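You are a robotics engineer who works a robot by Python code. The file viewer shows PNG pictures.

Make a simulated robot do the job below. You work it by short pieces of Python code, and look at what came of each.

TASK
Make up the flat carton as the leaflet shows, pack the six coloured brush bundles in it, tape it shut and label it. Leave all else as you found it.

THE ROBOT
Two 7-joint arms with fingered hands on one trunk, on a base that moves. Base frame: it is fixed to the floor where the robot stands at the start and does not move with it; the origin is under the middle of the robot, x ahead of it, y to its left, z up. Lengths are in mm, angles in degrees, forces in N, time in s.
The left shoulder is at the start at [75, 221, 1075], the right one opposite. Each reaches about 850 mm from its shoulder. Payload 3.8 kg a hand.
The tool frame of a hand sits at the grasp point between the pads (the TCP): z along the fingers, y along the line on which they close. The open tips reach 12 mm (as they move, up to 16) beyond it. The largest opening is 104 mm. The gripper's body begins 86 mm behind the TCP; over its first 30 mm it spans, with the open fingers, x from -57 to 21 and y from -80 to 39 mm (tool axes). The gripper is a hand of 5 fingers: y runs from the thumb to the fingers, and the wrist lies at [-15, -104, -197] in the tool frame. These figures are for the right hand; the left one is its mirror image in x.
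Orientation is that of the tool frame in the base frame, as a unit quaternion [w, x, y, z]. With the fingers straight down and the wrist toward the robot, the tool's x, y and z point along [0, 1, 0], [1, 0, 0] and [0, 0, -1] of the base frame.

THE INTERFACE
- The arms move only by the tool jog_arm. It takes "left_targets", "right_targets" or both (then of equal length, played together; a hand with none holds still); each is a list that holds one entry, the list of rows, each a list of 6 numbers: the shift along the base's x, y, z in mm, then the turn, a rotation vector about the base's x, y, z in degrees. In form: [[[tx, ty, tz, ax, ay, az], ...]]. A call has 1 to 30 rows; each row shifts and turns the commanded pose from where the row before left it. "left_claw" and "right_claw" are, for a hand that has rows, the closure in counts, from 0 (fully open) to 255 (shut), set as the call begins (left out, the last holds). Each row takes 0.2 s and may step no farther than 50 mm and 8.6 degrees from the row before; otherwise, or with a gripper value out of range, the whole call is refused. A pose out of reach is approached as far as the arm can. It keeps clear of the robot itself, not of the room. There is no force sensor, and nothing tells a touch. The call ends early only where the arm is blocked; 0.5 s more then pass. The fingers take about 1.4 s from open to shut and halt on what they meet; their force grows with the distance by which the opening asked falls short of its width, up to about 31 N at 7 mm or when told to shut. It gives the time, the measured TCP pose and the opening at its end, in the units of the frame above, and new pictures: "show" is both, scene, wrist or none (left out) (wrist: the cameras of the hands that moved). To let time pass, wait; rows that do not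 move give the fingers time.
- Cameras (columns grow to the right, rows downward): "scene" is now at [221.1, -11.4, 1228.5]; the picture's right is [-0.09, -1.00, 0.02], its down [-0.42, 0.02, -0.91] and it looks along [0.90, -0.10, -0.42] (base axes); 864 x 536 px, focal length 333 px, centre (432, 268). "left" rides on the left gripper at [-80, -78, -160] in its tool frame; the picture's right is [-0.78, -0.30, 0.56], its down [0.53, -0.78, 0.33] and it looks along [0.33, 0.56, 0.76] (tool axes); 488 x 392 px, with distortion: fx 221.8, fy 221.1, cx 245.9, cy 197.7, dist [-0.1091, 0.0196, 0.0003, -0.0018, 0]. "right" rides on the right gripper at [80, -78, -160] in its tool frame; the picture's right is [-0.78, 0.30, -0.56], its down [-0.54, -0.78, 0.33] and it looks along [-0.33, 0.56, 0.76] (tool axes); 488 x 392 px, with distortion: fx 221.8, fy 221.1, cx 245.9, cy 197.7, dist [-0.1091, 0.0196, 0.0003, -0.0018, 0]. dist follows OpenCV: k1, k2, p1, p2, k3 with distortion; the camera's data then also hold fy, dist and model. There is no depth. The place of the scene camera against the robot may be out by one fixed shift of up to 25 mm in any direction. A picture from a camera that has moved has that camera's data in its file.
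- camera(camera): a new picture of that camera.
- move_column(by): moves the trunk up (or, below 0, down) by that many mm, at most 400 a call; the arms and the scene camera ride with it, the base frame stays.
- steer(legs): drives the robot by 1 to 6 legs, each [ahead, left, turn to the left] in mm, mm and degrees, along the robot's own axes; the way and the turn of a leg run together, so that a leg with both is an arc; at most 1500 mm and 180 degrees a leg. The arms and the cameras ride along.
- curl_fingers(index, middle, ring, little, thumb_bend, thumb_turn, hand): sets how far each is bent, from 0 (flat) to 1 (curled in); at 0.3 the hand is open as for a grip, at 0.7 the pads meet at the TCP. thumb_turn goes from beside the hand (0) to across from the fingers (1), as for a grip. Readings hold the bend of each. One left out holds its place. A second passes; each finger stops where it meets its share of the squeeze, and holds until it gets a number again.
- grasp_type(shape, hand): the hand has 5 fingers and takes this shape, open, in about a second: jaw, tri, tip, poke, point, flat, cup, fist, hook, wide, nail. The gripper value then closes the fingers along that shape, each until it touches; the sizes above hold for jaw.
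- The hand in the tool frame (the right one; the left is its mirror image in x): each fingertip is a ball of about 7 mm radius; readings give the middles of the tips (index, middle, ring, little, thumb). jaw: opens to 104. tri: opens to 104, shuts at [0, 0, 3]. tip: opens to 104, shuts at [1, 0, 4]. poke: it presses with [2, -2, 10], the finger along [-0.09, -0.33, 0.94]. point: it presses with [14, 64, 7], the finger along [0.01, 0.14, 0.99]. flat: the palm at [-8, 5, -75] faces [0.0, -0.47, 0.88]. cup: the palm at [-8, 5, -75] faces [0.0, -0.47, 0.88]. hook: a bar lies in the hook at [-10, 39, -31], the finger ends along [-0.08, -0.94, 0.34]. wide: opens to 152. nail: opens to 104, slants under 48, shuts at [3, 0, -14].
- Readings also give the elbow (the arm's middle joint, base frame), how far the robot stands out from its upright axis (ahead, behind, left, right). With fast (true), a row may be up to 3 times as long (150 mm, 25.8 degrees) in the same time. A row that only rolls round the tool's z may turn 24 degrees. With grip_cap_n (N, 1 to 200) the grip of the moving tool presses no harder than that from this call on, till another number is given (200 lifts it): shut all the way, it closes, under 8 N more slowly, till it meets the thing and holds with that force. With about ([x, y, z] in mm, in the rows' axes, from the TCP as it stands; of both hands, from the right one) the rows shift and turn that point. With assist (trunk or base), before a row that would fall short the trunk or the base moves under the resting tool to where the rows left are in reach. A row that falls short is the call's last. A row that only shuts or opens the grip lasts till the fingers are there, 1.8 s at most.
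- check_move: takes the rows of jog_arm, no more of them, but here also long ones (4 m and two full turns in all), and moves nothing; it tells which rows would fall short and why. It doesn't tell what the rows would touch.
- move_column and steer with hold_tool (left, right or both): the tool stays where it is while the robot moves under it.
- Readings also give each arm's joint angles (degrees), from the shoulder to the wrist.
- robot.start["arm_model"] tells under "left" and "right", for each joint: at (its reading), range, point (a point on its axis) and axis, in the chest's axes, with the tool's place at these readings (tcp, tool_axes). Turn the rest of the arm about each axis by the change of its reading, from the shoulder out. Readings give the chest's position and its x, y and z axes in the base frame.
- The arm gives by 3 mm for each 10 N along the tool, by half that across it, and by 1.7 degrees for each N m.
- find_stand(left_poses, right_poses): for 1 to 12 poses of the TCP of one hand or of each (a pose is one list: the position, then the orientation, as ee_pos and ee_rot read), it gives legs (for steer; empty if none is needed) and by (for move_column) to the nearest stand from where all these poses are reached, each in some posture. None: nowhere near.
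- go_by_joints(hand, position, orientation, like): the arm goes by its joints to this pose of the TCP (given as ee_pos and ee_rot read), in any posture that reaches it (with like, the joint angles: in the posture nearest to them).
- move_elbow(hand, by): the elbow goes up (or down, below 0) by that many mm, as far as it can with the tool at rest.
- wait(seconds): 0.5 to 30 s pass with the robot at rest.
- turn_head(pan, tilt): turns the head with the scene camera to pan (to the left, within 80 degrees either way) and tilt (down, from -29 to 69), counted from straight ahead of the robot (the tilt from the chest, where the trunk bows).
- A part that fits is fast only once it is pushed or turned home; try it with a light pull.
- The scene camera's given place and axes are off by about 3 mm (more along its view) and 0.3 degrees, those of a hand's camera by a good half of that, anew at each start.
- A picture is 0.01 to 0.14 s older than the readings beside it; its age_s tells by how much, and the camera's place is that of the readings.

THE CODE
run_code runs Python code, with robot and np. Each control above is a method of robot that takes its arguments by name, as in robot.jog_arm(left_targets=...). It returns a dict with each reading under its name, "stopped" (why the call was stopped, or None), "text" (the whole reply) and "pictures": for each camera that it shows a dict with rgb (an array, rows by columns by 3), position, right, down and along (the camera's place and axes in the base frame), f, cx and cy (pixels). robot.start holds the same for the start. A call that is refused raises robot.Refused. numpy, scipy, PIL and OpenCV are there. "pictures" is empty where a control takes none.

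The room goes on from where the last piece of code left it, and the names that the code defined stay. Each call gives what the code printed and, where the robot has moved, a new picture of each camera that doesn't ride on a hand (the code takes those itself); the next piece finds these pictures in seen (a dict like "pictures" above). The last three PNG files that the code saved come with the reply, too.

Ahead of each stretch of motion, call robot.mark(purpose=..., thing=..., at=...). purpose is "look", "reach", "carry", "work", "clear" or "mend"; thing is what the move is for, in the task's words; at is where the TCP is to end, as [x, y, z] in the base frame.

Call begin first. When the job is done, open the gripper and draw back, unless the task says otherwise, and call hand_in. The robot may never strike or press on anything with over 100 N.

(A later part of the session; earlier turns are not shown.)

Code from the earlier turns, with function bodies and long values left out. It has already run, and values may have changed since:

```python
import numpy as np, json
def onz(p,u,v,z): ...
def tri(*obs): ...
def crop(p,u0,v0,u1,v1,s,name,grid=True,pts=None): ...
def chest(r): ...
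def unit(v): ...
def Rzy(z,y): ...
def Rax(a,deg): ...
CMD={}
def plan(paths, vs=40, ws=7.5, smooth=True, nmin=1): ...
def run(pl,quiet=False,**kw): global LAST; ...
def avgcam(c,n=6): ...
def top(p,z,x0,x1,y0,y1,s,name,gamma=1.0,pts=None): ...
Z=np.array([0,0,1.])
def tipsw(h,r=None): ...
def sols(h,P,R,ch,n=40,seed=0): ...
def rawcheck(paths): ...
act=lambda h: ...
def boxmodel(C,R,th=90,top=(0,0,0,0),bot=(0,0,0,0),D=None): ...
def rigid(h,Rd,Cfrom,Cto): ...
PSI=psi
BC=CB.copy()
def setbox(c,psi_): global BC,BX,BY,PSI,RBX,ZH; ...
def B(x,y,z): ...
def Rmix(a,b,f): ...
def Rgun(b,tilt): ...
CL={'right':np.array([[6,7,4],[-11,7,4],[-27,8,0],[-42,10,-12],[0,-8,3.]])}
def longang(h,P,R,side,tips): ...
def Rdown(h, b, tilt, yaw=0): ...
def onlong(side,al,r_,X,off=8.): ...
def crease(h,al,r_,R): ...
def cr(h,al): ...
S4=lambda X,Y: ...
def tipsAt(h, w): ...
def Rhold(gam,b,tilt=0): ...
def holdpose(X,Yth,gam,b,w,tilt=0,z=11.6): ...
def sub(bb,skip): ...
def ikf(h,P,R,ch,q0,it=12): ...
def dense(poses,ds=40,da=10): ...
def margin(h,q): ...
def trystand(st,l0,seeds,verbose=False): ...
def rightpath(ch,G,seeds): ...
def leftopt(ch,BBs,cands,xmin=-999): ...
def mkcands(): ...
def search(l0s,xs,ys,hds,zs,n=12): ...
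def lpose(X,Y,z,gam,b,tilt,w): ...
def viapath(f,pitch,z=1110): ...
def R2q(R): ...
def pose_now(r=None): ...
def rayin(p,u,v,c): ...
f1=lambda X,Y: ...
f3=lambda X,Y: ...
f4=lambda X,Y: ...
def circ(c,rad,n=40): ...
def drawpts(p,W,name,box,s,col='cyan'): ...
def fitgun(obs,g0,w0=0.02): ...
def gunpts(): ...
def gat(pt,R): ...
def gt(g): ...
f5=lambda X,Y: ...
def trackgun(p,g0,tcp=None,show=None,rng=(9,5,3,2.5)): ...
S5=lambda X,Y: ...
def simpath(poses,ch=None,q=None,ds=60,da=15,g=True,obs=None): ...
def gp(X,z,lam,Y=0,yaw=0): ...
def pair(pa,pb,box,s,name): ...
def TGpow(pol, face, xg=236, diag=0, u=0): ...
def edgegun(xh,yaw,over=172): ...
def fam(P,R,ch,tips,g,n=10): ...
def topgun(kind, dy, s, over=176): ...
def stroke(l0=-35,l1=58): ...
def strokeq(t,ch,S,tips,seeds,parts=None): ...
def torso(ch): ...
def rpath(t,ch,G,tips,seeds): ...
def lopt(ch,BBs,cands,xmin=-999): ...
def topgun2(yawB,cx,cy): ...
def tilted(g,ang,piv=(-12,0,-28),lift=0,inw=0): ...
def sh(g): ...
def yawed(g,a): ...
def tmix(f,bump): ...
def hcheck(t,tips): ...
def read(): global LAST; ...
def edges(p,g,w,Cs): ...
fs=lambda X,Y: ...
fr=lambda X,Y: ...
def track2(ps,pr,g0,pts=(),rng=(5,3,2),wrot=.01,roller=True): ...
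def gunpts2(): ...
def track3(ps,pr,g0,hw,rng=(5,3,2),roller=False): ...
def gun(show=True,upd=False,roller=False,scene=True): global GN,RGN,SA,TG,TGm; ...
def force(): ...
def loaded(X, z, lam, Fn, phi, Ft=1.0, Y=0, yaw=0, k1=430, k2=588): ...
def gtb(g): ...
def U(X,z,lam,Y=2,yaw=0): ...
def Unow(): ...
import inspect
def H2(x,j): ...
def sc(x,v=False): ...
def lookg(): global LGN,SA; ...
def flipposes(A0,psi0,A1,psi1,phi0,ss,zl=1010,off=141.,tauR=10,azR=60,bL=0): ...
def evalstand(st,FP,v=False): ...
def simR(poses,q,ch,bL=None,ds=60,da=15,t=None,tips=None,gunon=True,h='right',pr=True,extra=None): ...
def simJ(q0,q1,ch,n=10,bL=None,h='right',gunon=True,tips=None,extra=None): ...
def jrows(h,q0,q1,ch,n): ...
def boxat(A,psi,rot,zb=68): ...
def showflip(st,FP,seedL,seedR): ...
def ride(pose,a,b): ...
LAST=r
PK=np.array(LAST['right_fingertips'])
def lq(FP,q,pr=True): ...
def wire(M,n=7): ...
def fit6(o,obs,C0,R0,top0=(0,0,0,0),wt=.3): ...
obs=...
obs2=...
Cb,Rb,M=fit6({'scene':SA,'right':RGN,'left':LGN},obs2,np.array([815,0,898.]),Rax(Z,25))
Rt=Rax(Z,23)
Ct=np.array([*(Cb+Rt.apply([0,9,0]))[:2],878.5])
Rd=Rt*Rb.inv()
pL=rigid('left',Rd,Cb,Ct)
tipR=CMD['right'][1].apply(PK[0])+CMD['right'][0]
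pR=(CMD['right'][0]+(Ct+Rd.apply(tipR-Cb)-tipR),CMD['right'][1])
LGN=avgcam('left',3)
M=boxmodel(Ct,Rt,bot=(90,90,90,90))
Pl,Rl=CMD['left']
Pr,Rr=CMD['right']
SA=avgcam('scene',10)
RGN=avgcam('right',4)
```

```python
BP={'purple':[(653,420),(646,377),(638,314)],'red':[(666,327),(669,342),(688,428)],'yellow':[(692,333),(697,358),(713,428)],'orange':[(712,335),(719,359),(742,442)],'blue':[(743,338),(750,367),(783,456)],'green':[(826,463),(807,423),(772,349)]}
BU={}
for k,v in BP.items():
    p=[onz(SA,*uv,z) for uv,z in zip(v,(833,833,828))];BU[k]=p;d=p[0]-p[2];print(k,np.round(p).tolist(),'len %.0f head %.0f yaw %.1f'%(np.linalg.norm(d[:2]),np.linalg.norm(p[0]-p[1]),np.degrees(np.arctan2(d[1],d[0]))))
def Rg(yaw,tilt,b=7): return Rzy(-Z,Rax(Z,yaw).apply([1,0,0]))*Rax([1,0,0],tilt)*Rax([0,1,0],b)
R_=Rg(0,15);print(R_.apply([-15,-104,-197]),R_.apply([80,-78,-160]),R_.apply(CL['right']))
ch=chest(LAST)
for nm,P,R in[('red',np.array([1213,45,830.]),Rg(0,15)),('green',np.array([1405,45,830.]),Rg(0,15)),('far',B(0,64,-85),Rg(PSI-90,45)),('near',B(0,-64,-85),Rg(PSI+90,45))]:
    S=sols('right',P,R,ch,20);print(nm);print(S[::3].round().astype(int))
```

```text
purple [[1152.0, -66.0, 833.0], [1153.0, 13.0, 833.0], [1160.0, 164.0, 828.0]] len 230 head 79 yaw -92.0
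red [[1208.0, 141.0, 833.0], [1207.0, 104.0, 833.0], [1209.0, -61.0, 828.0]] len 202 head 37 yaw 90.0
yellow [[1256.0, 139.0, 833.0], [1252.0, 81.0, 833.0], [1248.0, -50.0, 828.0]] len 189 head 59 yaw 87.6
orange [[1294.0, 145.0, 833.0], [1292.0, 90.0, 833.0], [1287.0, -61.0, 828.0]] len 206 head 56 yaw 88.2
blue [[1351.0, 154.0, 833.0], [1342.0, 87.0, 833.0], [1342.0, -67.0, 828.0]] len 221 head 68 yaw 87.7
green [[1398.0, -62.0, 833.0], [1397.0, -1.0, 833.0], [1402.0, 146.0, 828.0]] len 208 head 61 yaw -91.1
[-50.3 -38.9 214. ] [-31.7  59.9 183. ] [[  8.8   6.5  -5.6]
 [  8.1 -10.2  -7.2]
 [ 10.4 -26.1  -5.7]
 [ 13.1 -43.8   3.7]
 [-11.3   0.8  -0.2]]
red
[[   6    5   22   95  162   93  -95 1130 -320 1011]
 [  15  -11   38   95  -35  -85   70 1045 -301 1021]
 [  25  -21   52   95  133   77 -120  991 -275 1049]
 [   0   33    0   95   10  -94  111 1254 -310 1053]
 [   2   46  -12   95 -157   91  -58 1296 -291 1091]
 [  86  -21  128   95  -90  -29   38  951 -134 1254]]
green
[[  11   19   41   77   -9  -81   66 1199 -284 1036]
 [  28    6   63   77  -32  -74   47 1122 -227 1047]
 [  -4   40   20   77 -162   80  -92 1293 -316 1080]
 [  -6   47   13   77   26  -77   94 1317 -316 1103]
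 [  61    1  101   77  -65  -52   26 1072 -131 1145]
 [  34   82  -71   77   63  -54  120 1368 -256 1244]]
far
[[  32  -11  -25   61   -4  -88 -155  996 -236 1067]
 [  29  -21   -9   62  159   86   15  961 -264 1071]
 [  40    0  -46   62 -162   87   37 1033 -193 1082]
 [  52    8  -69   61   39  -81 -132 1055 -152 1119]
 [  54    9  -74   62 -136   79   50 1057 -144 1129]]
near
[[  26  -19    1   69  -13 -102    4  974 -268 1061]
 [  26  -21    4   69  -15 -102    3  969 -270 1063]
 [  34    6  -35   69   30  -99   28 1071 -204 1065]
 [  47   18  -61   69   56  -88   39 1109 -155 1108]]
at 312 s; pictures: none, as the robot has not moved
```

```python
crop(SA,360,205,600,405,5.5,'c.png')
ZC=1068
def cyc(Pg,yawg,Y,side,tilt,X=0,zrel=-82):
    Rgr=Rg(yawg,15);yp=PSI-90*side;Rp=Rg(yp,tilt);Pp=B(X,Y,zrel)
    mix=lambda s:Rg(yawg+(yp-yawg)*s,15+(tilt-15)*s)
    top=np.array([Pp[0],Pp[1],ZC]);g=np.array(Pg,float)
    a=g+Z*45;b=g+(top-g)*.12;b[2]=985;c=g+(top-g)*.42;c[2]=ZC+5;d=top+(g-top)*.1;d[2]=ZC+8
    return [(g,Rgr),(a,Rgr),(b,mix(.2)),(c,mix(.6)),(d,mix(.95)),(top-Z*22,Rp),(Pp,Rp)]
Mc=boxmodel(BC,RBX,bot=(90,90,90,90))
qR=np.array(LAST['right_joint angles'])
pre=(np.array([1208,45,905.]),Rg(0,15))
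for side,Y in((1,64),(-1,-64)):
    c=cyc([1208,45,831],0,Y,side,45)
    print(rawcheck({'right':[pre]+c+c[::-1]}))
    for dz in(0,85):
        print('dz',dz);ch_=(ch[0]+Z*dz,ch[1])
        simR([CMD['right'],pre]+c,qR,ch_,gunon=False,tips=tipsAt('right',22),ds=130,da=40)
```

```text
every row is in reach

dz 0
[993.  81. 951.] [  38   44  -41   53  -61   82 -127] 0.0 (47, 'f0', 't1') (67, 'palm', 'leafside')  248 
[1065.   69.  935.] [ 31  67 -45  83 -76  64 -97] 0.1 (103, 'th', 't1') (38, 'f2', 'tray')  291 
[1136.   57.  920.] [  33   77  -51  100 -103   65  -63] 0.0 (157, 'th', 't1') (36, 'f1', 'tray')  305 
[1208.   45.  905.] [  35   75  -56  105 -128   85  -39] 0.1 (168, 'wrist', 't1') (31, 'f1', 'tray')  301 
[1208.   45.  831.] [  32   68  -60   95 -134   78  -38] 0.1 (147, 'wrist', 't1') (-8, 'f0', 'tray')  290 
[1208.   45.  876.] [  33   72  -58  101 -130   82  -38] 0.0 (157, 'wrist', 't1') (2, 'f1', 'tray')  297 
[1157.   49.  985.] [  42   73  -50  109 -118   99  -26] 0.0 (165, 'th', 't1') (109, 'f1', 'tray')  300 
[1093.   54. 1029.] [  47   64  -46  111 -114  107   -7] 0.0 (122, 'th', 't1') (154, 'f1', 'tray')  291 
[1030.   60. 1073.] [  64   59  -59  110 -105  107   15] 0.0 (65, 'f3', 't1') (210, 'f0', 'leafside')  287 
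[ 928.   68. 1074.] [  67   41  -62  103 -111  107   36] 0.0 (26, 'f1', 't1') (232, 'f1', 'bench')  270 
[ 826.   76. 1076.] [  71   23  -65   89 -119  105   52] 0.0 (60, 'f1', 't2') (230, 'f1', 'bench')  248 
[ 784.   80. 1046.] [  70   15  -68   81 -123  101   55] 0.0 (27, 'th', 't2') (199, 'f1', 'bench')  230 
[784.  80. 948.] [  63   14  -73   75 -129   90   54] 0.0 (2, 'th', 't2') (101, 'f1', 'bench')  213 
[784.  80. 850.] [  57   10  -77   62 -133   78   51] 0.0 (0, 'f1', 'b2') (3, 'f1', 'bench')  183 
dz 85
[993.  81. 951.] [  50   25  -45   10  -65   88 -150] 2.1 (47, 'f0', 't1') (67, 'palm', 'leafside')  214 
[1065.   69.  935.] [  55   31  -82   10  -47   80 -139] 54.1 (103, 'th', 't1') (38, 'f2', 'tray')  231 
[1136.   57.  920.] [  59   32  -84   10  -69   77 -119] 97.7 (157, 'th', 't1') (36, 'f1', 'tray')  244 
[1208.   45.  905.] [  64   22 -141   10  -55   76  -79] 111.2 (168, 'wrist', 't1') (31, 'f1', 'tray')  224 
[1208.   45.  831.] [  57   20 -143   10  -53   62  -74] 83.1 (146, 'fore', 't1') (-8, 'f0', 'tray')  196 
[1208.   45.  876.] [  61   21 -144   10  -52   71  -77] 101.1 (157, 'wrist', 't1') (2, 'f1', 'tray')  213 
[1157.   49.  985.] [  71   21 -143   10  -46   80  -72] 139.3 (165, 'th', 't1') (109, 'f1', 'tray')  237 
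[1093.   54. 1029.] [  75   16 -143   10  -43   80  -55] 163.5 (122, 'th', 't1') (154, 'f1', 'tray')  231 
[1030.   60. 1073.] [  79    9 -143   10  -40   80  -34] 180.6 (65, 'f3', 't1') (194, 'fore', 'leaf')  224 
[ 928.   68. 1074.] [ 81   3 -89  10 -91 101  -6] 138.9 (26, 'f1', 't1') (232, 'f1', 'bench')  211 
[ 826.   76. 1076.] [  83   -4 -102   10  -69   94    7] 117.8 (60, 'f1', 't2') (230, 'f1', 'bench')  193 
[ 784.   80. 1046.] [ 80  -4 -98  10 -69  86   7] 123.7 (27, 'th', 't2') (199, 'f1', 'bench')  192 
[784.  80. 948.] [  64  -12  -21   10 -161   76   10] 84.7 (2, 'th', 't2') (101, 'f1', 'bench')  169 
[784.  80. 850.] [  53  -12  -28   10 -161   58   13] 56.9 (0, 'f1', 'b2') (3, 'f1', 'bench')  144 
every row is in reach

dz 0
[993.  81. 951.] [  38   44  -41   53  -61   82 -127] 0.0 (47, 'f0', 't1') (67, 'palm', 'leafside')  248 
[1065.   69.  935.] [ 31  67 -45  83 -76  64 -97] 0.1 (103, 'th', 't1') (38, 'f2', 'tray')  291 
[1136.   57.  920.] [  33   77  -51  100 -103   65  -63] 0.0 (157, 'th', 't1') (36, 'f1', 'tray')  305 
[1208.   45.  905.] [  35   75  -56  105 -128   85  -39] 0.1 (168, 'wrist', 't1') (31, 'f1', 'tray')  301 
[1208.   45.  831.] [  32   68  -60   95 -134   78  -38] 0.1 (147, 'wrist', 't1') (-8, 'f0', 'tray')  290 
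[1208.   45.  876.] [  33   72  -58  101 -130   82  -38] 0.0 (157, 'wrist', 't1') (2, 'f1', 'tray')  297 
[1163.   35.  985.] [  39   83  -52  116 -118   82  -59] 0.1 (166, 'th', 't1') (109, 'f1', 'tray')  298 
[1107.   23. 1029.] [  45   79  -48  117 -109   86  -81] 0.0 (121, 'th', 't1') (152, 'f1', 'tray')  295 
[1051.   10. 1073.] [  51   70  -46  113 -102   94 -101] 0.0 (91, 'th', 't1') (201, 'f2', 'tray')  295 
[ 961.  -10. 1074.] [  58   51  -51  106 -103  103 -111] 0.0 (28, 'f0', 't1') (232, 'f1', 'bench')  283 
[ 871.  -30. 1076.] [  65   32  -57   94 -103  108 -123] 0.0 (37, 'f1', 't0') (230, 'f1', 'bench')  260 
[ 834.  -38. 1046.] [  65   25  -61   87 -106  105 -127] 0.0 (27, 'th', 't0') (199, 'f1', 'bench')  245 
[834. -38. 948.] [  58   24  -66   81 -112   95 -132] 0.0 (2, 'th', 't0') (101, 'f1', 'bench')  228 
[834. -38. 850.] [  52   20  -70   69 -116   84 -138] 0.0 (0, 'f1', 'b0') (3, 'f1', 'bench')  197 
dz 85
[993.  81. 951.] [  50   25  -45   10  -65   88 -150] 2.1 (47, 'f0', 't1') (67, 'palm', 'leafside')  214 
[1065.   69.  935.] [  55   31  -82   10  -47   80 -139] 54.1 (103, 'th', 't1') (38, 'f2', 'tray')  231 
[1136.   57.  920.] [  59   32  -84   10  -69   77 -119] 97.7 (157, 'th', 't1') (36, 'f1', 'tray')  244 
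[1208.   45.  905.] [  64   22 -141   10  -55   76  -79] 111.2 (168, 'wrist', 't1') (31, 'f1', 'tray')  224 
[1208.   45.  831.] [  57   20 -143   10  -53   62  -74] 83.1 (146, 'fore', 't1') (-8, 'f0', 'tray')  196 
[1208.   45.  876.] [  61   21 -144   10  -52   71  -77] 101.1 (157, 'wrist', 't1') (2, 'f1', 'tray')  213 
[1163.   35.  985.] [  73   25 -142   10  -42   82 -114] 147.2 (166, 'th', 't1') (109, 'f1', 'tray')  247 
[1107.   23. 1029.] [  75   23 -142   10  -33   82 -140] 157.5 (121, 'th', 't1') (152, 'f1', 'tray')  247 
[1051.   10. 1073.] [  78   15 -142   10  -33   82 -148] 168.8 (91, 'th', 't1') (176, 'fore', 'leaf')  236 
[ 961.  -10. 1074.] [  77    7 -124   10  -48   82 -148] 167.5 (28, 'f0', 't1') (207, 'fore', 'leaf')  216 
[ 871.  -30. 1076.] [  74    5  -63   10  -97  106 -148] 156.3 (37, 'f1', 't0') (230, 'f1', 'bench')  214 
[ 834.  -38. 1046.] [  71    5  -63   10  -94  103 -148] 174.8 (27, 'th', 't0') (199, 'f1', 'bench')  211 
[834. -38. 948.] [  66   -6  -96   10  -79   84 -158] 73.2 (2, 'th', 't0') (101, 'f1', 'bench')  166 
[834. -38. 850.] [  58   -6 -104   10  -76   69 -158] 49.2 (0, 'f1', 'b0') (3, 'f1', 'bench')  148
at 312 s; pictures: scene, c.png
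```

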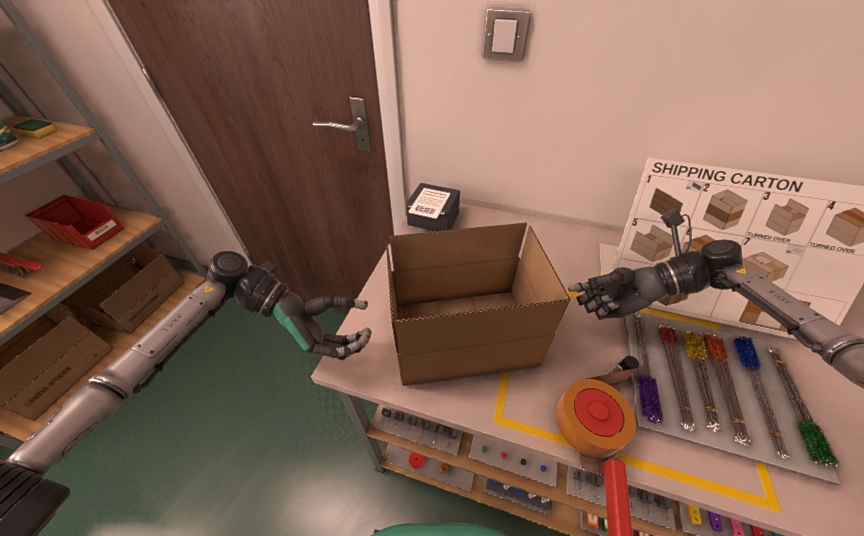

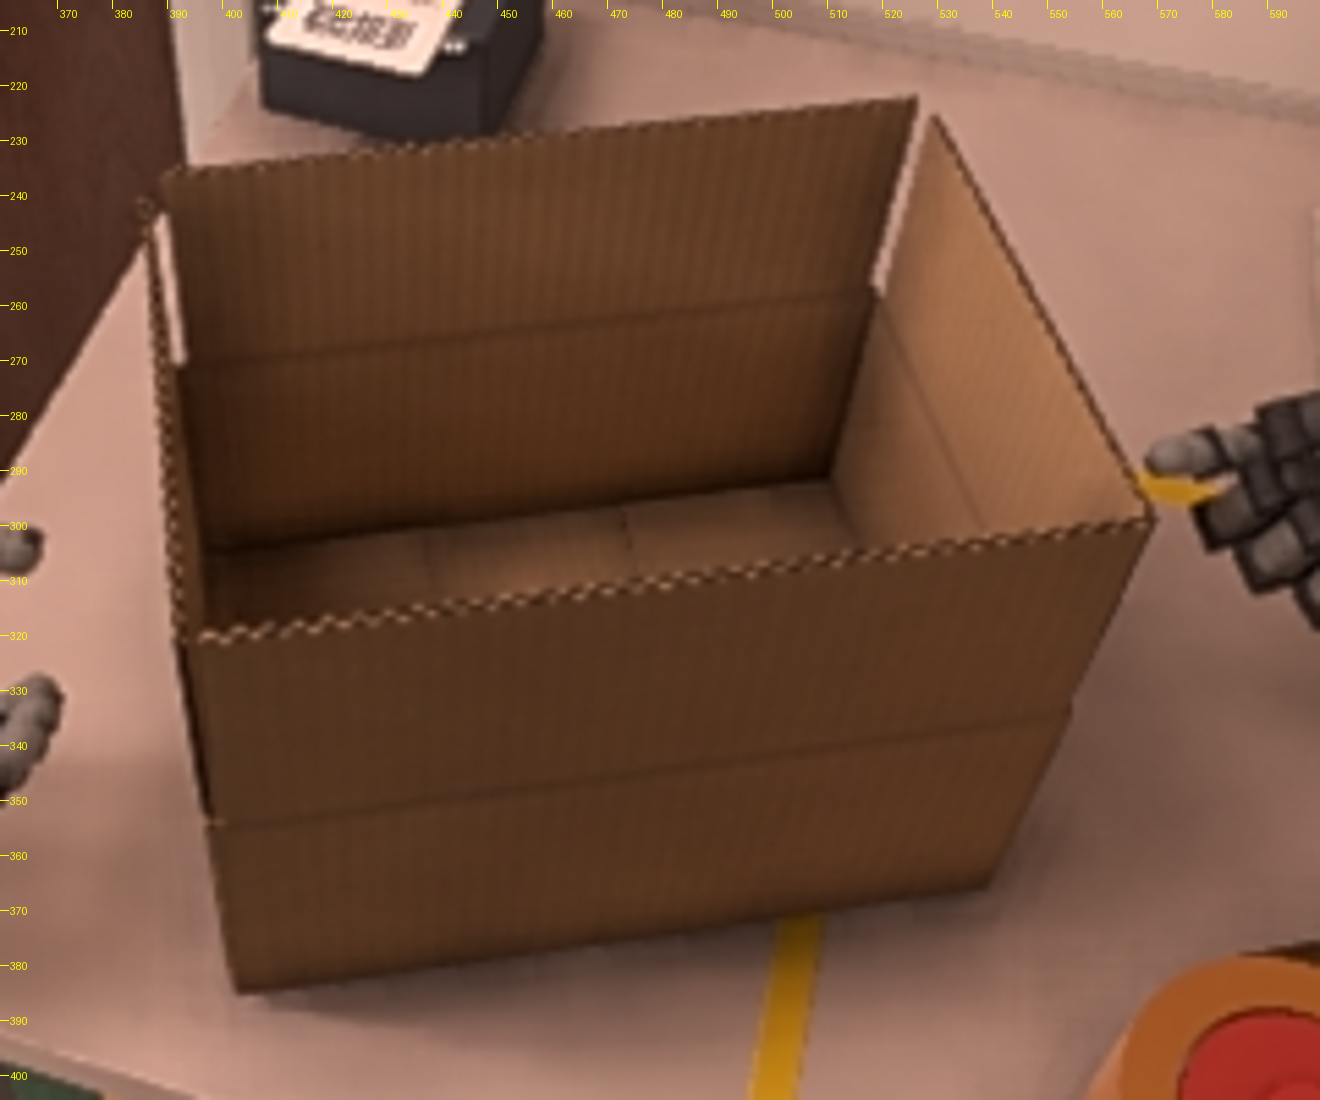

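```python
obs=[('t2',2,'scene',389,236),('t2',3,'scene',526,222.3),('t0',3,'scene',395.5,320.5),('t0',2,'scene',567,298.7),('w0',0,'scene',402.5,384),('w0',1,'scene',539,364.5),('w2',1,'scene',396.5,305.3),('w2',0,'scene',511,292.3),('w2',2,'scene',392.5,271),('w2',3,'scene',519,258),('w0',3,'scene',397,354.5),('w0',2,'scene',554,333.5),
('w2',0,'right',225,119),('w2',3,'right',163,154),('t1',2,'right',84,206),('t1',3,'right',209,340)]
Cb,Rb,Mc=fit6({'scene':SA,'right':RGN},obs,BC,RBX);print(Cb,Rb.as_euler('ZYX',degrees=True))
robot.mark(purpose='reach',thing='red brush bundle',at=[1208,45,831])
r=robot.grasp_type(shape='jaw',hand='right');LAST=r
pre=(np.array([1208,42,885.]),Rg(0,15))
r=run(plan({'right':[(np.array([1110,55,955.]),Rmix(CMD['right'][1],pre[1],.55)),pre]},vs=35,ws=7.5),right_claw=165)
RGN=avgcam('right',4);crop(RGN,0,0,488,392,3,'r.png');print(tipsw('right'))
```

```text
res 2.5 [-0.   0.6 -2.1 -0.2 -0.5  0.8  0.2 -3.6  1.1  0. ]
[808.5  21.2 874.9] [23.8 -0.4 -0.4]
t 316.5 stopped: None
  left [641.5 -66.4 928.1] err [-1.3 -1.  -0.1] [ 0.   0.  -0.1] w 36.1 bend [0.57, 0.56, 0.56, 0.57, 0.56, 1.0] q [ 24  37 -28  75 -79  88 -56] elb [ 488. -431. 1089.]
  right [1206.5   40.9  887.1] err [-1.5 -1.1  2.1] [ 0.1 -0.  -0.4] w 36.1 bend [0.56, 0.56, 0.56, 0.56, 0.56, 1.0] q [  32   74  -55  104 -130   84  -38] elb [1352. -237. 1216.]
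[[1229.7   46.9  878.1]
 [1229.6   30.8  875.2]
 [1230.7   12.9  877.1]
 [1235.7   -4.   886.7]
 [1180.5   41.9  890.9]]
at 316 s; pictures: scene, r.png
```

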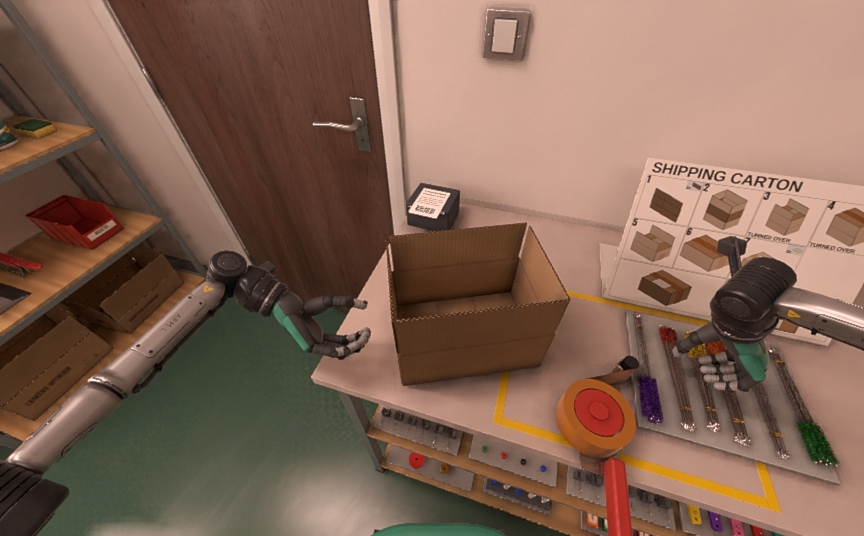

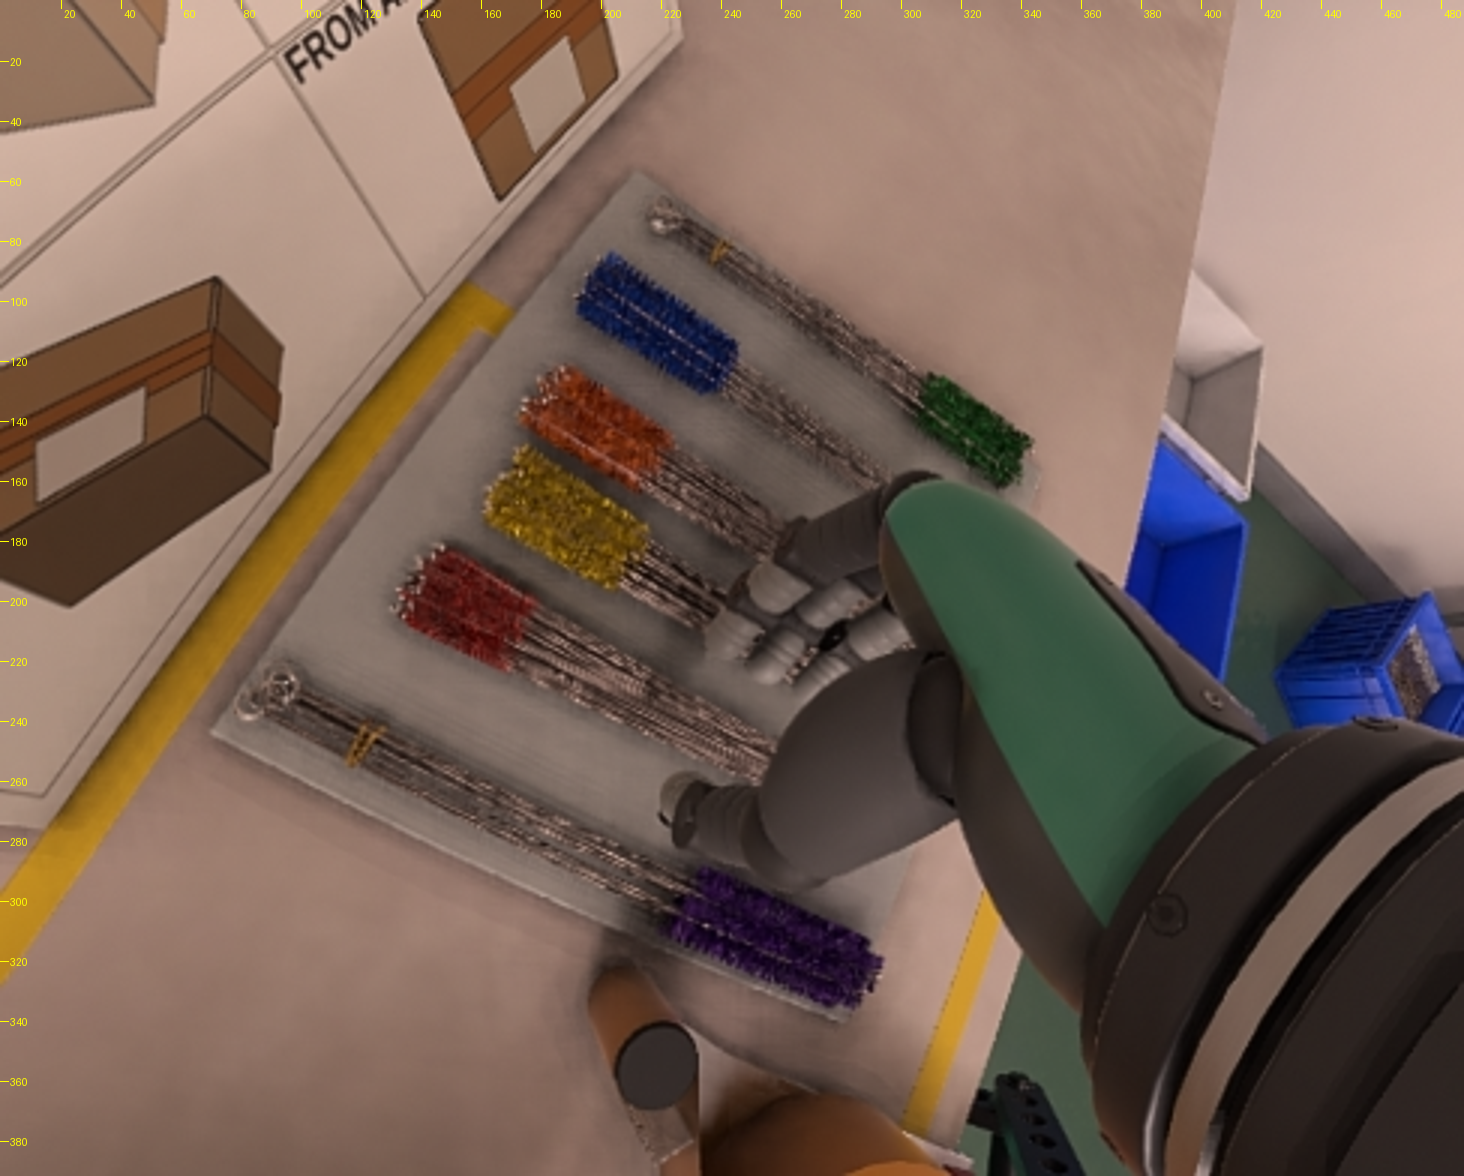

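```python
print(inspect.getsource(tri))
pts={'trayFR':((777,344),(212.5,57)),'trayNL':((637.5,425),(281,339.5)),'p_band':((638.5,324.5),(121.5,247.5)),'g_band':((779.5,361.5),(240,83.5)),'p_loop':((638,314.5),(89,231)),'g_loop':((772,349.5),(221,72)),
'red_he':((666.5,327),(139,194)),'red_hs':((669,342),(173,211)),'yel_he':((692,333),(168,160)),'yel_hs':((697.5,358),(210,186)),'or_he':((712,335),(181,131)),'or_hs':((719,359),(219,153)),'bl_he':((743,338),(198,93)),'bl_hs':((750,367),(241,123)),'p_hs':((646,377),(228,300)),'p_he':((653,420),(288,327)),'g_hs':((807,423),(308,133)),'g_he':((826,463),(339,154))}
for k,(a_,b_) in pts.items(): print(k,tri([(SA,*a_),(RGN,*b_)]))
top_=lambda p,z,name:None
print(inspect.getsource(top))
```

```text
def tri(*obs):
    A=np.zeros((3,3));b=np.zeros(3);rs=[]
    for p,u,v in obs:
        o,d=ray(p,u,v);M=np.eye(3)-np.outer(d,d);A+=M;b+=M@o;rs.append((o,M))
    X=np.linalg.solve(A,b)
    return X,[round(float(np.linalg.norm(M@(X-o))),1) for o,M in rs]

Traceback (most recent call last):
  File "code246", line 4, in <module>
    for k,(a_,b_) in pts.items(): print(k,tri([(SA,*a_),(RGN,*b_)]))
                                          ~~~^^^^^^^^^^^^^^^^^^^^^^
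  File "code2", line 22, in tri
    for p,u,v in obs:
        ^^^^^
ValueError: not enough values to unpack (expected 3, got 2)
at 316 s; pictures: none, as the robot has not moved
```

```python
for k,(a_,b_) in pts.items(): print(k,tri((SA,*a_),(RGN,*b_)))
```

```text
trayFR (array([1417.7,  163.3,  825.5]), [0.4, 0.4])
trayNL (array([1131.4,  -76.7,  823. ]), [0.5, 0.5])
p_band (array([1155.1,  129.2,  834.8]), [1.5, 1.5])
g_band (array([1397.1,  112.8,  835. ]), [0.8, 0.8])
p_loop (array([1157.3,  160.7,  832. ]), [1.3, 1.3])
g_loop (array([1397.9,  141.6,  831.4]), [0.2, 0.2])
red_he (array([1208.8,  140.4,  833.7]), [0.2, 0.2])
red_hs (array([1208.7,  103.8,  832.6]), [1.1, 1.1])
yel_he (array([1252.5,  134. ,  839.1]), [0.5, 0.5])
yel_hs (array([1253.5,   81.9,  831.6]), [0.2, 0.2])
or_he (array([1288.7,  139. ,  840. ]), [0.3, 0.3])
or_hs (array([1293.8,   91.3,  830.8]), [0.6, 0.6])
bl_he (array([1344. ,  147.4,  840.3]), [0.8, 0.8])
bl_hs (array([1342.8,   86.3,  834.4]), [1.2, 1.2])
p_hs (array([1151.8,   10.8,  835.7]), [0.8, 0.8])
p_he (array([1149.6,  -68.6,  838.6]), [0.3, 0.3])
g_hs (array([1394.5,   -2.9,  835. ]), [0.8, 0.8])
g_he (array([1396.9,  -62.9,  834.1]), [0.2, 0.2])
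at 316 s; pictures: none, as the robot has not moved
```

```python
top(RGN,833,1110,1440,-100,190,4,'r.png',0.8);top(SA,833,1110,1440,-100,190,4,'c.png',0.8)
crop(RGN,130,0,230,80,12,'l.png')
```

```text
at 316 s; pictures: r.png, c.png, l.png
```

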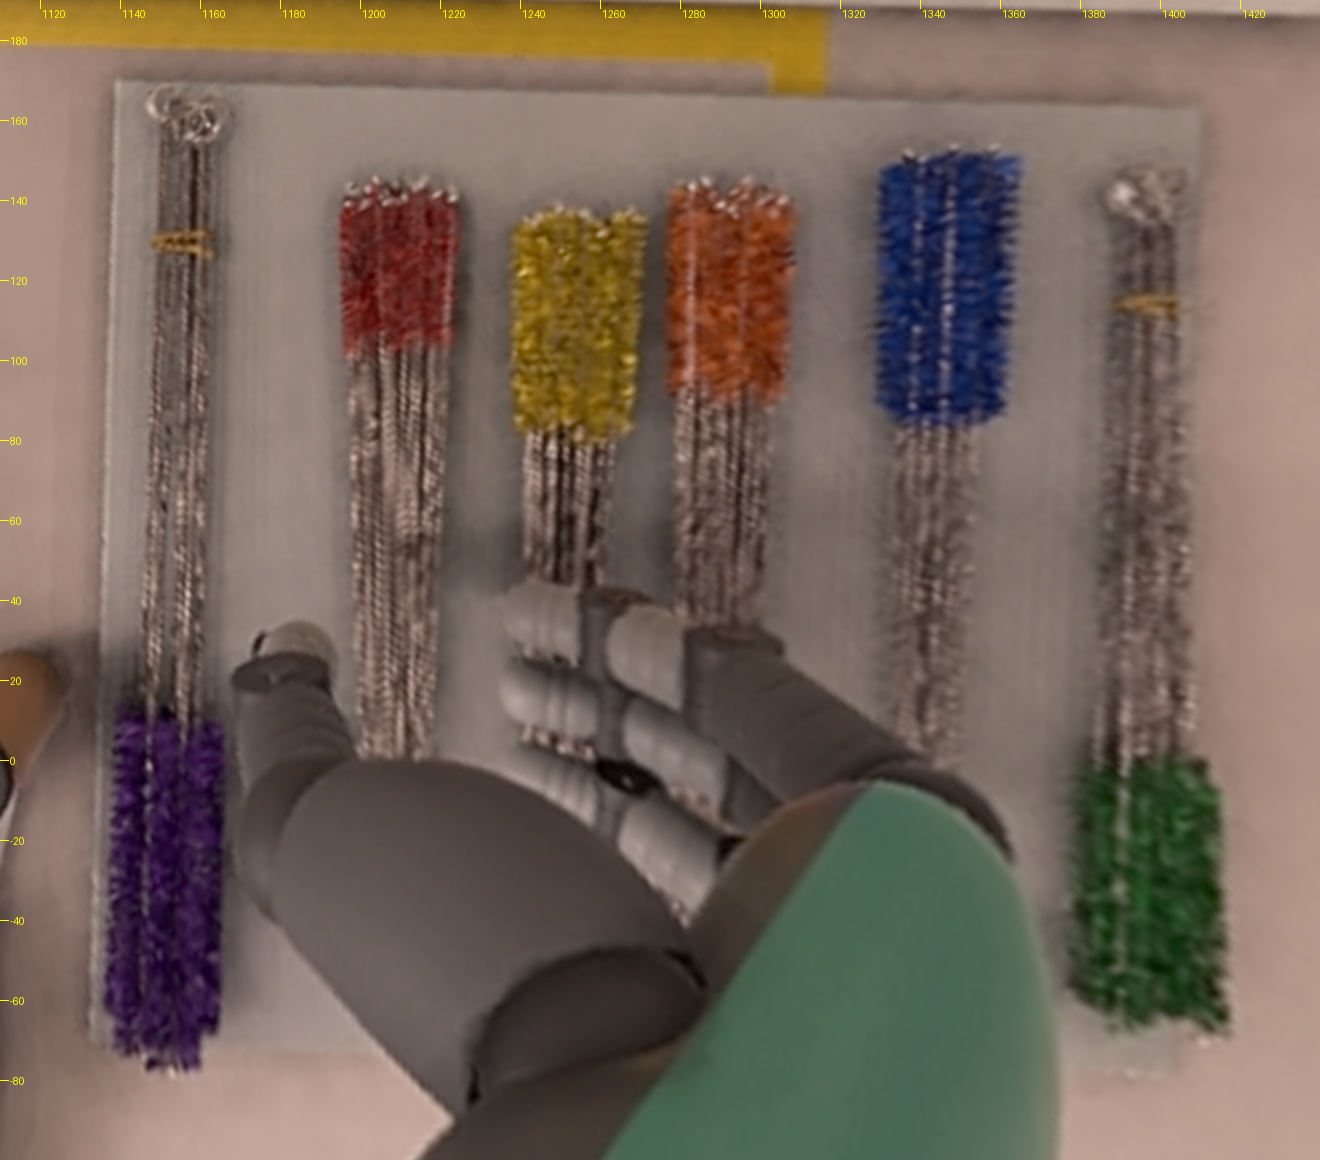

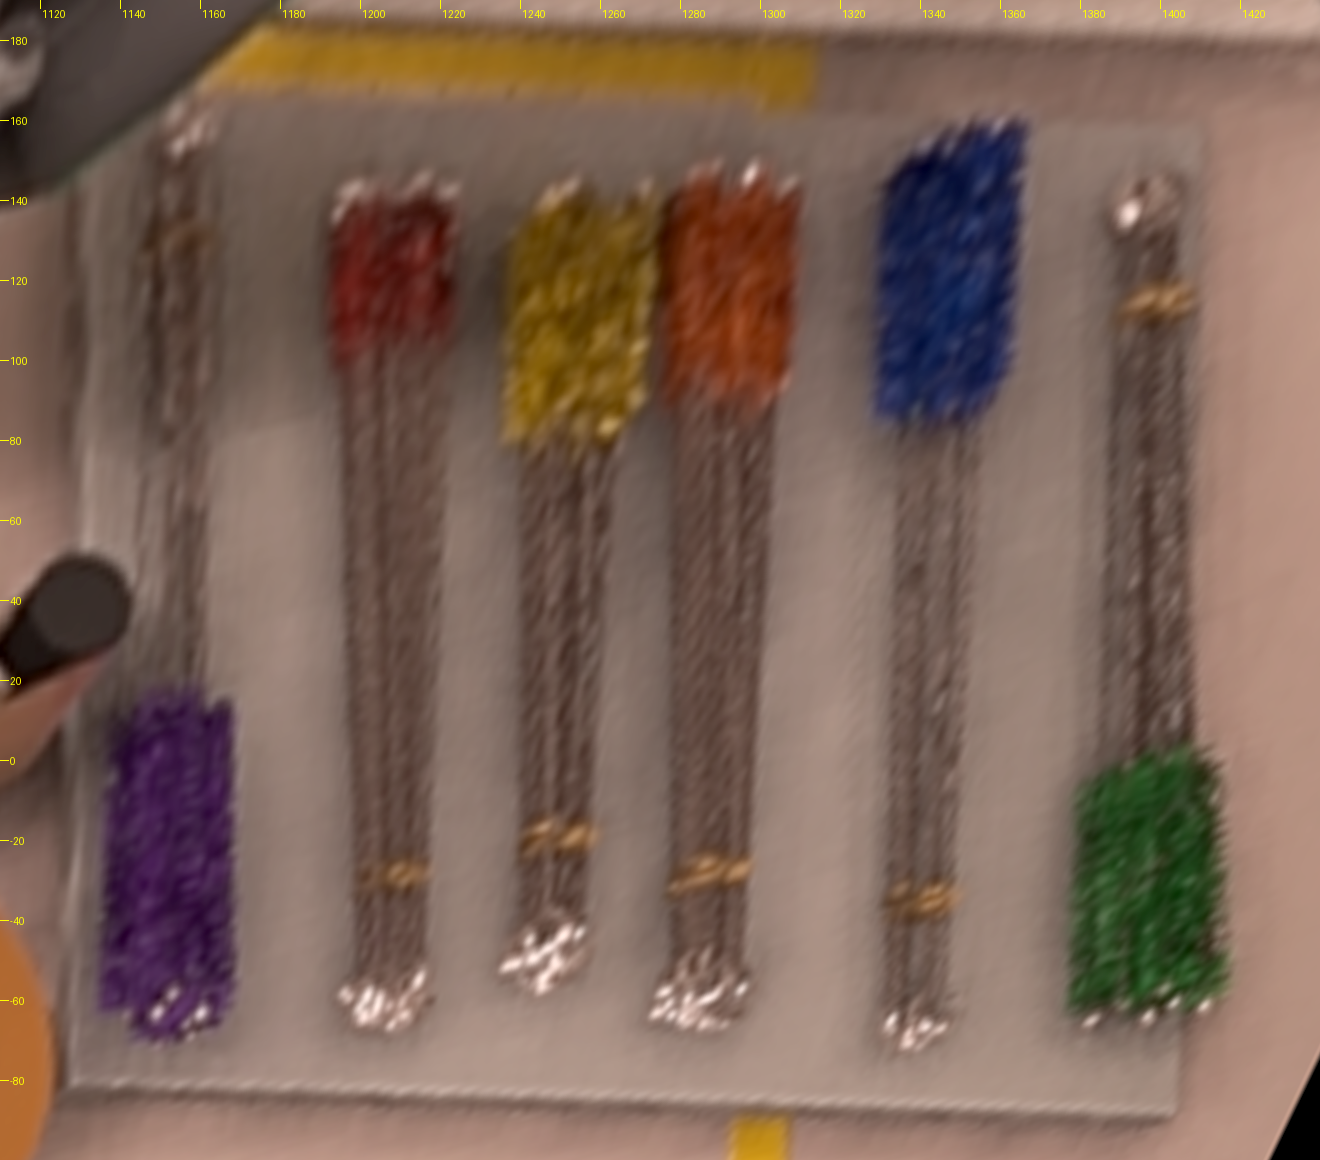

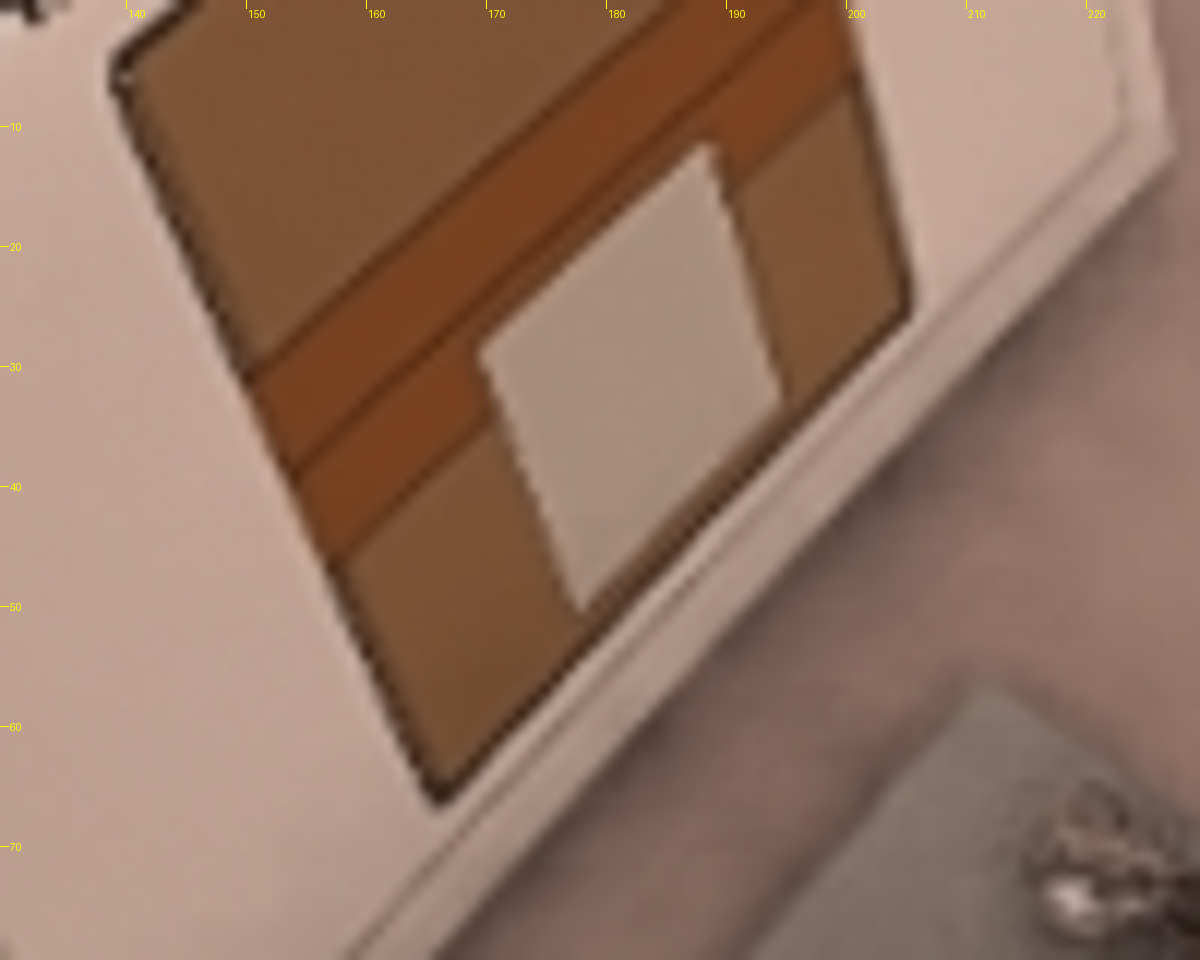

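```python
setbox([808.5,21.2,876],23.8)
BE={'purple':((1150,-73),(1156,167),16),'red':((1206,-66),(1210,145),22),'yellow':((1246,-56),(1255,138),21),'orange':((1286,-66),(1293,145),23),'blue':((1338,-71),(1347,151),19),'green':((1396,-66),(1396,147),22)}
def gpose(k,dy,z=837.,dx=0):
    a_,b_=map(np.array,BE[k][:2]);d=unit(np.r_[b_-a_,0.]);c=np.r_[(a_+b_)/2,z];yaw=np.degrees(np.arctan2(d[1],d[0]))-90
    return c+d*dy+[dx,0,0],Rg(yaw,2),yaw
claw=lambda w:int(round((59.3-w)/.205))
CMD['right']=(act('right')[0],CMD['right'][1])
P,R,yw=gpose('red',11)
robot.mark(purpose='reach',thing='red brush bundle',at=P.tolist())
r=run(plan({'right':[(P+Z*22,R),(P,R)]},vs=[14,8],ws=5),right_claw=claw(21.5));print(tipsw('right'))
r=run({'right':[CMD['right']]},right_claw=255,grip_cap_n=15);print(tipsw('right'))
RGN=avgcam('right',2);crop(RGN,60,100,400,392,3.5,'r.png')
```

```text
t 318.1 stopped: None
  left [640.4 -69.  928.4] err [-2.4 -3.6  0.2] [ 0.  -0.1 -0.2] w 36.1 bend [0.57, 0.56, 0.56, 0.57, 0.56, 1.0] q [ 24  37 -28  75 -79  88 -56] elb [ 488. -431. 1089.]
  right [1207.2   51.7  844.4] err [-1.   1.2  7.4] [ 0.2 -0.9 -0.1] w 29.2 bend [0.59, 0.61, 0.59, 0.59, 0.58, 1.0] q [  35   60  -61   93 -146   94  -35] elb [1308. -208. 1164.]
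[[1228.8   58.   840.5]
 [1225.6   40.3  839.1]
 [1228.7   24.2  840.1]
 [1231.1    7.7  850.9]
 [1185.1   53.1  842.3]]
t 319.2 stopped: None
  left [641.7 -66.9 928.9] err [-1.1 -1.5  0.7] [0.1 0.1 0. ] w 36.1 bend [0.57, 0.56, 0.56, 0.57, 0.56, 1.0] q [ 24  37 -28  75 -79  88 -56] elb [ 488. -431. 1089.]
  right [1207.9   52.8  841.6] err [-0.3  2.3  4.6] [ 0.2 -0.5 -0.3] w 18.4 bend [0.65, 0.67, 0.66, 0.69, 0.61, 1.0] q [  34   60  -61   93 -145   93  -36] elb [1309. -212. 1167.]
[[1220.3   59.3  838.1]
 [1220.6   42.1  838.5]
 [1219.    25.   838.4]
 [1217.9    8.3  848.2]
 [1187.6   52.6  838.6]]
at 319 s; pictures: scene, r.png
```

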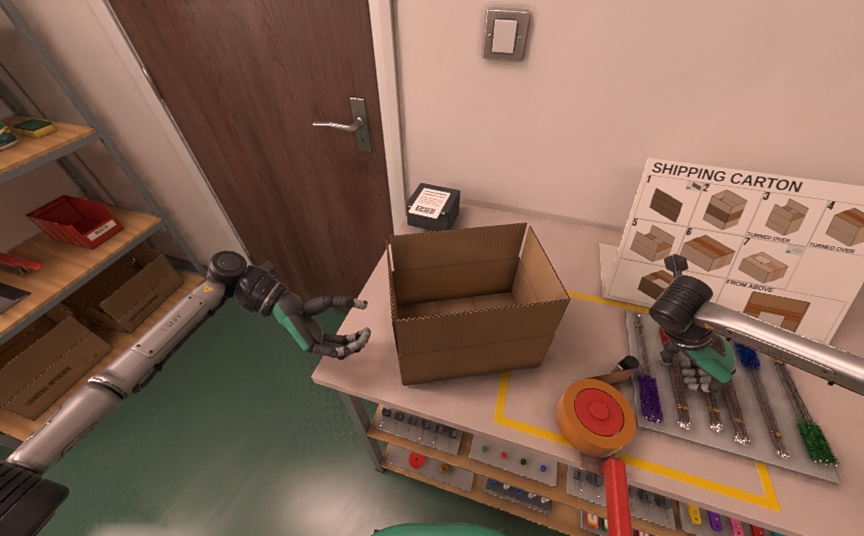

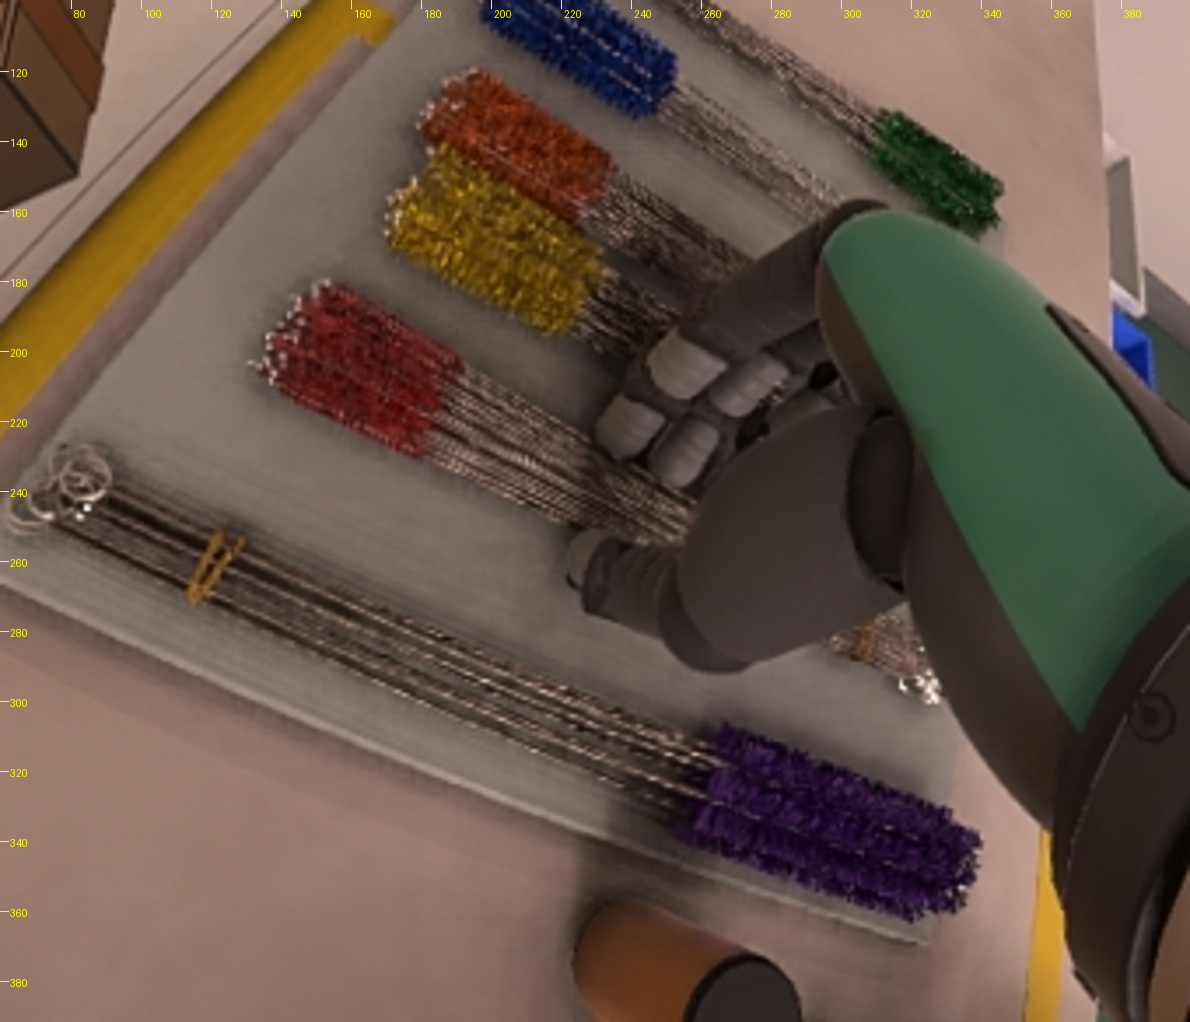

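```python
def carry(k,yw,Y,side,tilt,X):
    g,Rgr=CMD['right'];yp=PSI-90*side;Rp=Rg(yp,tilt);Pp=B(X,Y,0)
    mix=lambda s:Rg(yw+(yp-yw)*s,2+(tilt-2)*s)
    top_=np.array([Pp[0],Pp[1],ZC]);g=g.copy()
    b=g+(top_-g)*.10;b[2]=975;c=g+(top_-g)*.40;c[2]=ZC+2;d=top_+(g-top_)*.12;d[2]=ZC+8
    return [(np.r_[g[:2],905],mix(.02)),(b,mix(.22)),(c,mix(.62)),(d,mix(.95)),(top_-Z*12,Rp)]
robot.mark(purpose='carry',thing='red brush bundle',at=B(0,62,-88).tolist())
r=run(plan({'right':[(P+Z*30,R)]},vs=9),quiet=True);w=r['right_gripper_width'];print(w)
if w>12:
    path=carry('red',yw,55,1,30,11)
    r=run(plan({'right':path},vs=38,ws=7.5))
SA=avgcam('scene',4);RGN=avgcam('right',3);crop(RGN,0,0,488,392,2.5,'r.png');crop(SA,340,130,620,400,4.5,'c.png')
```

```text
10.0
at 320 s; pictures: scene, r.png, c.png
```

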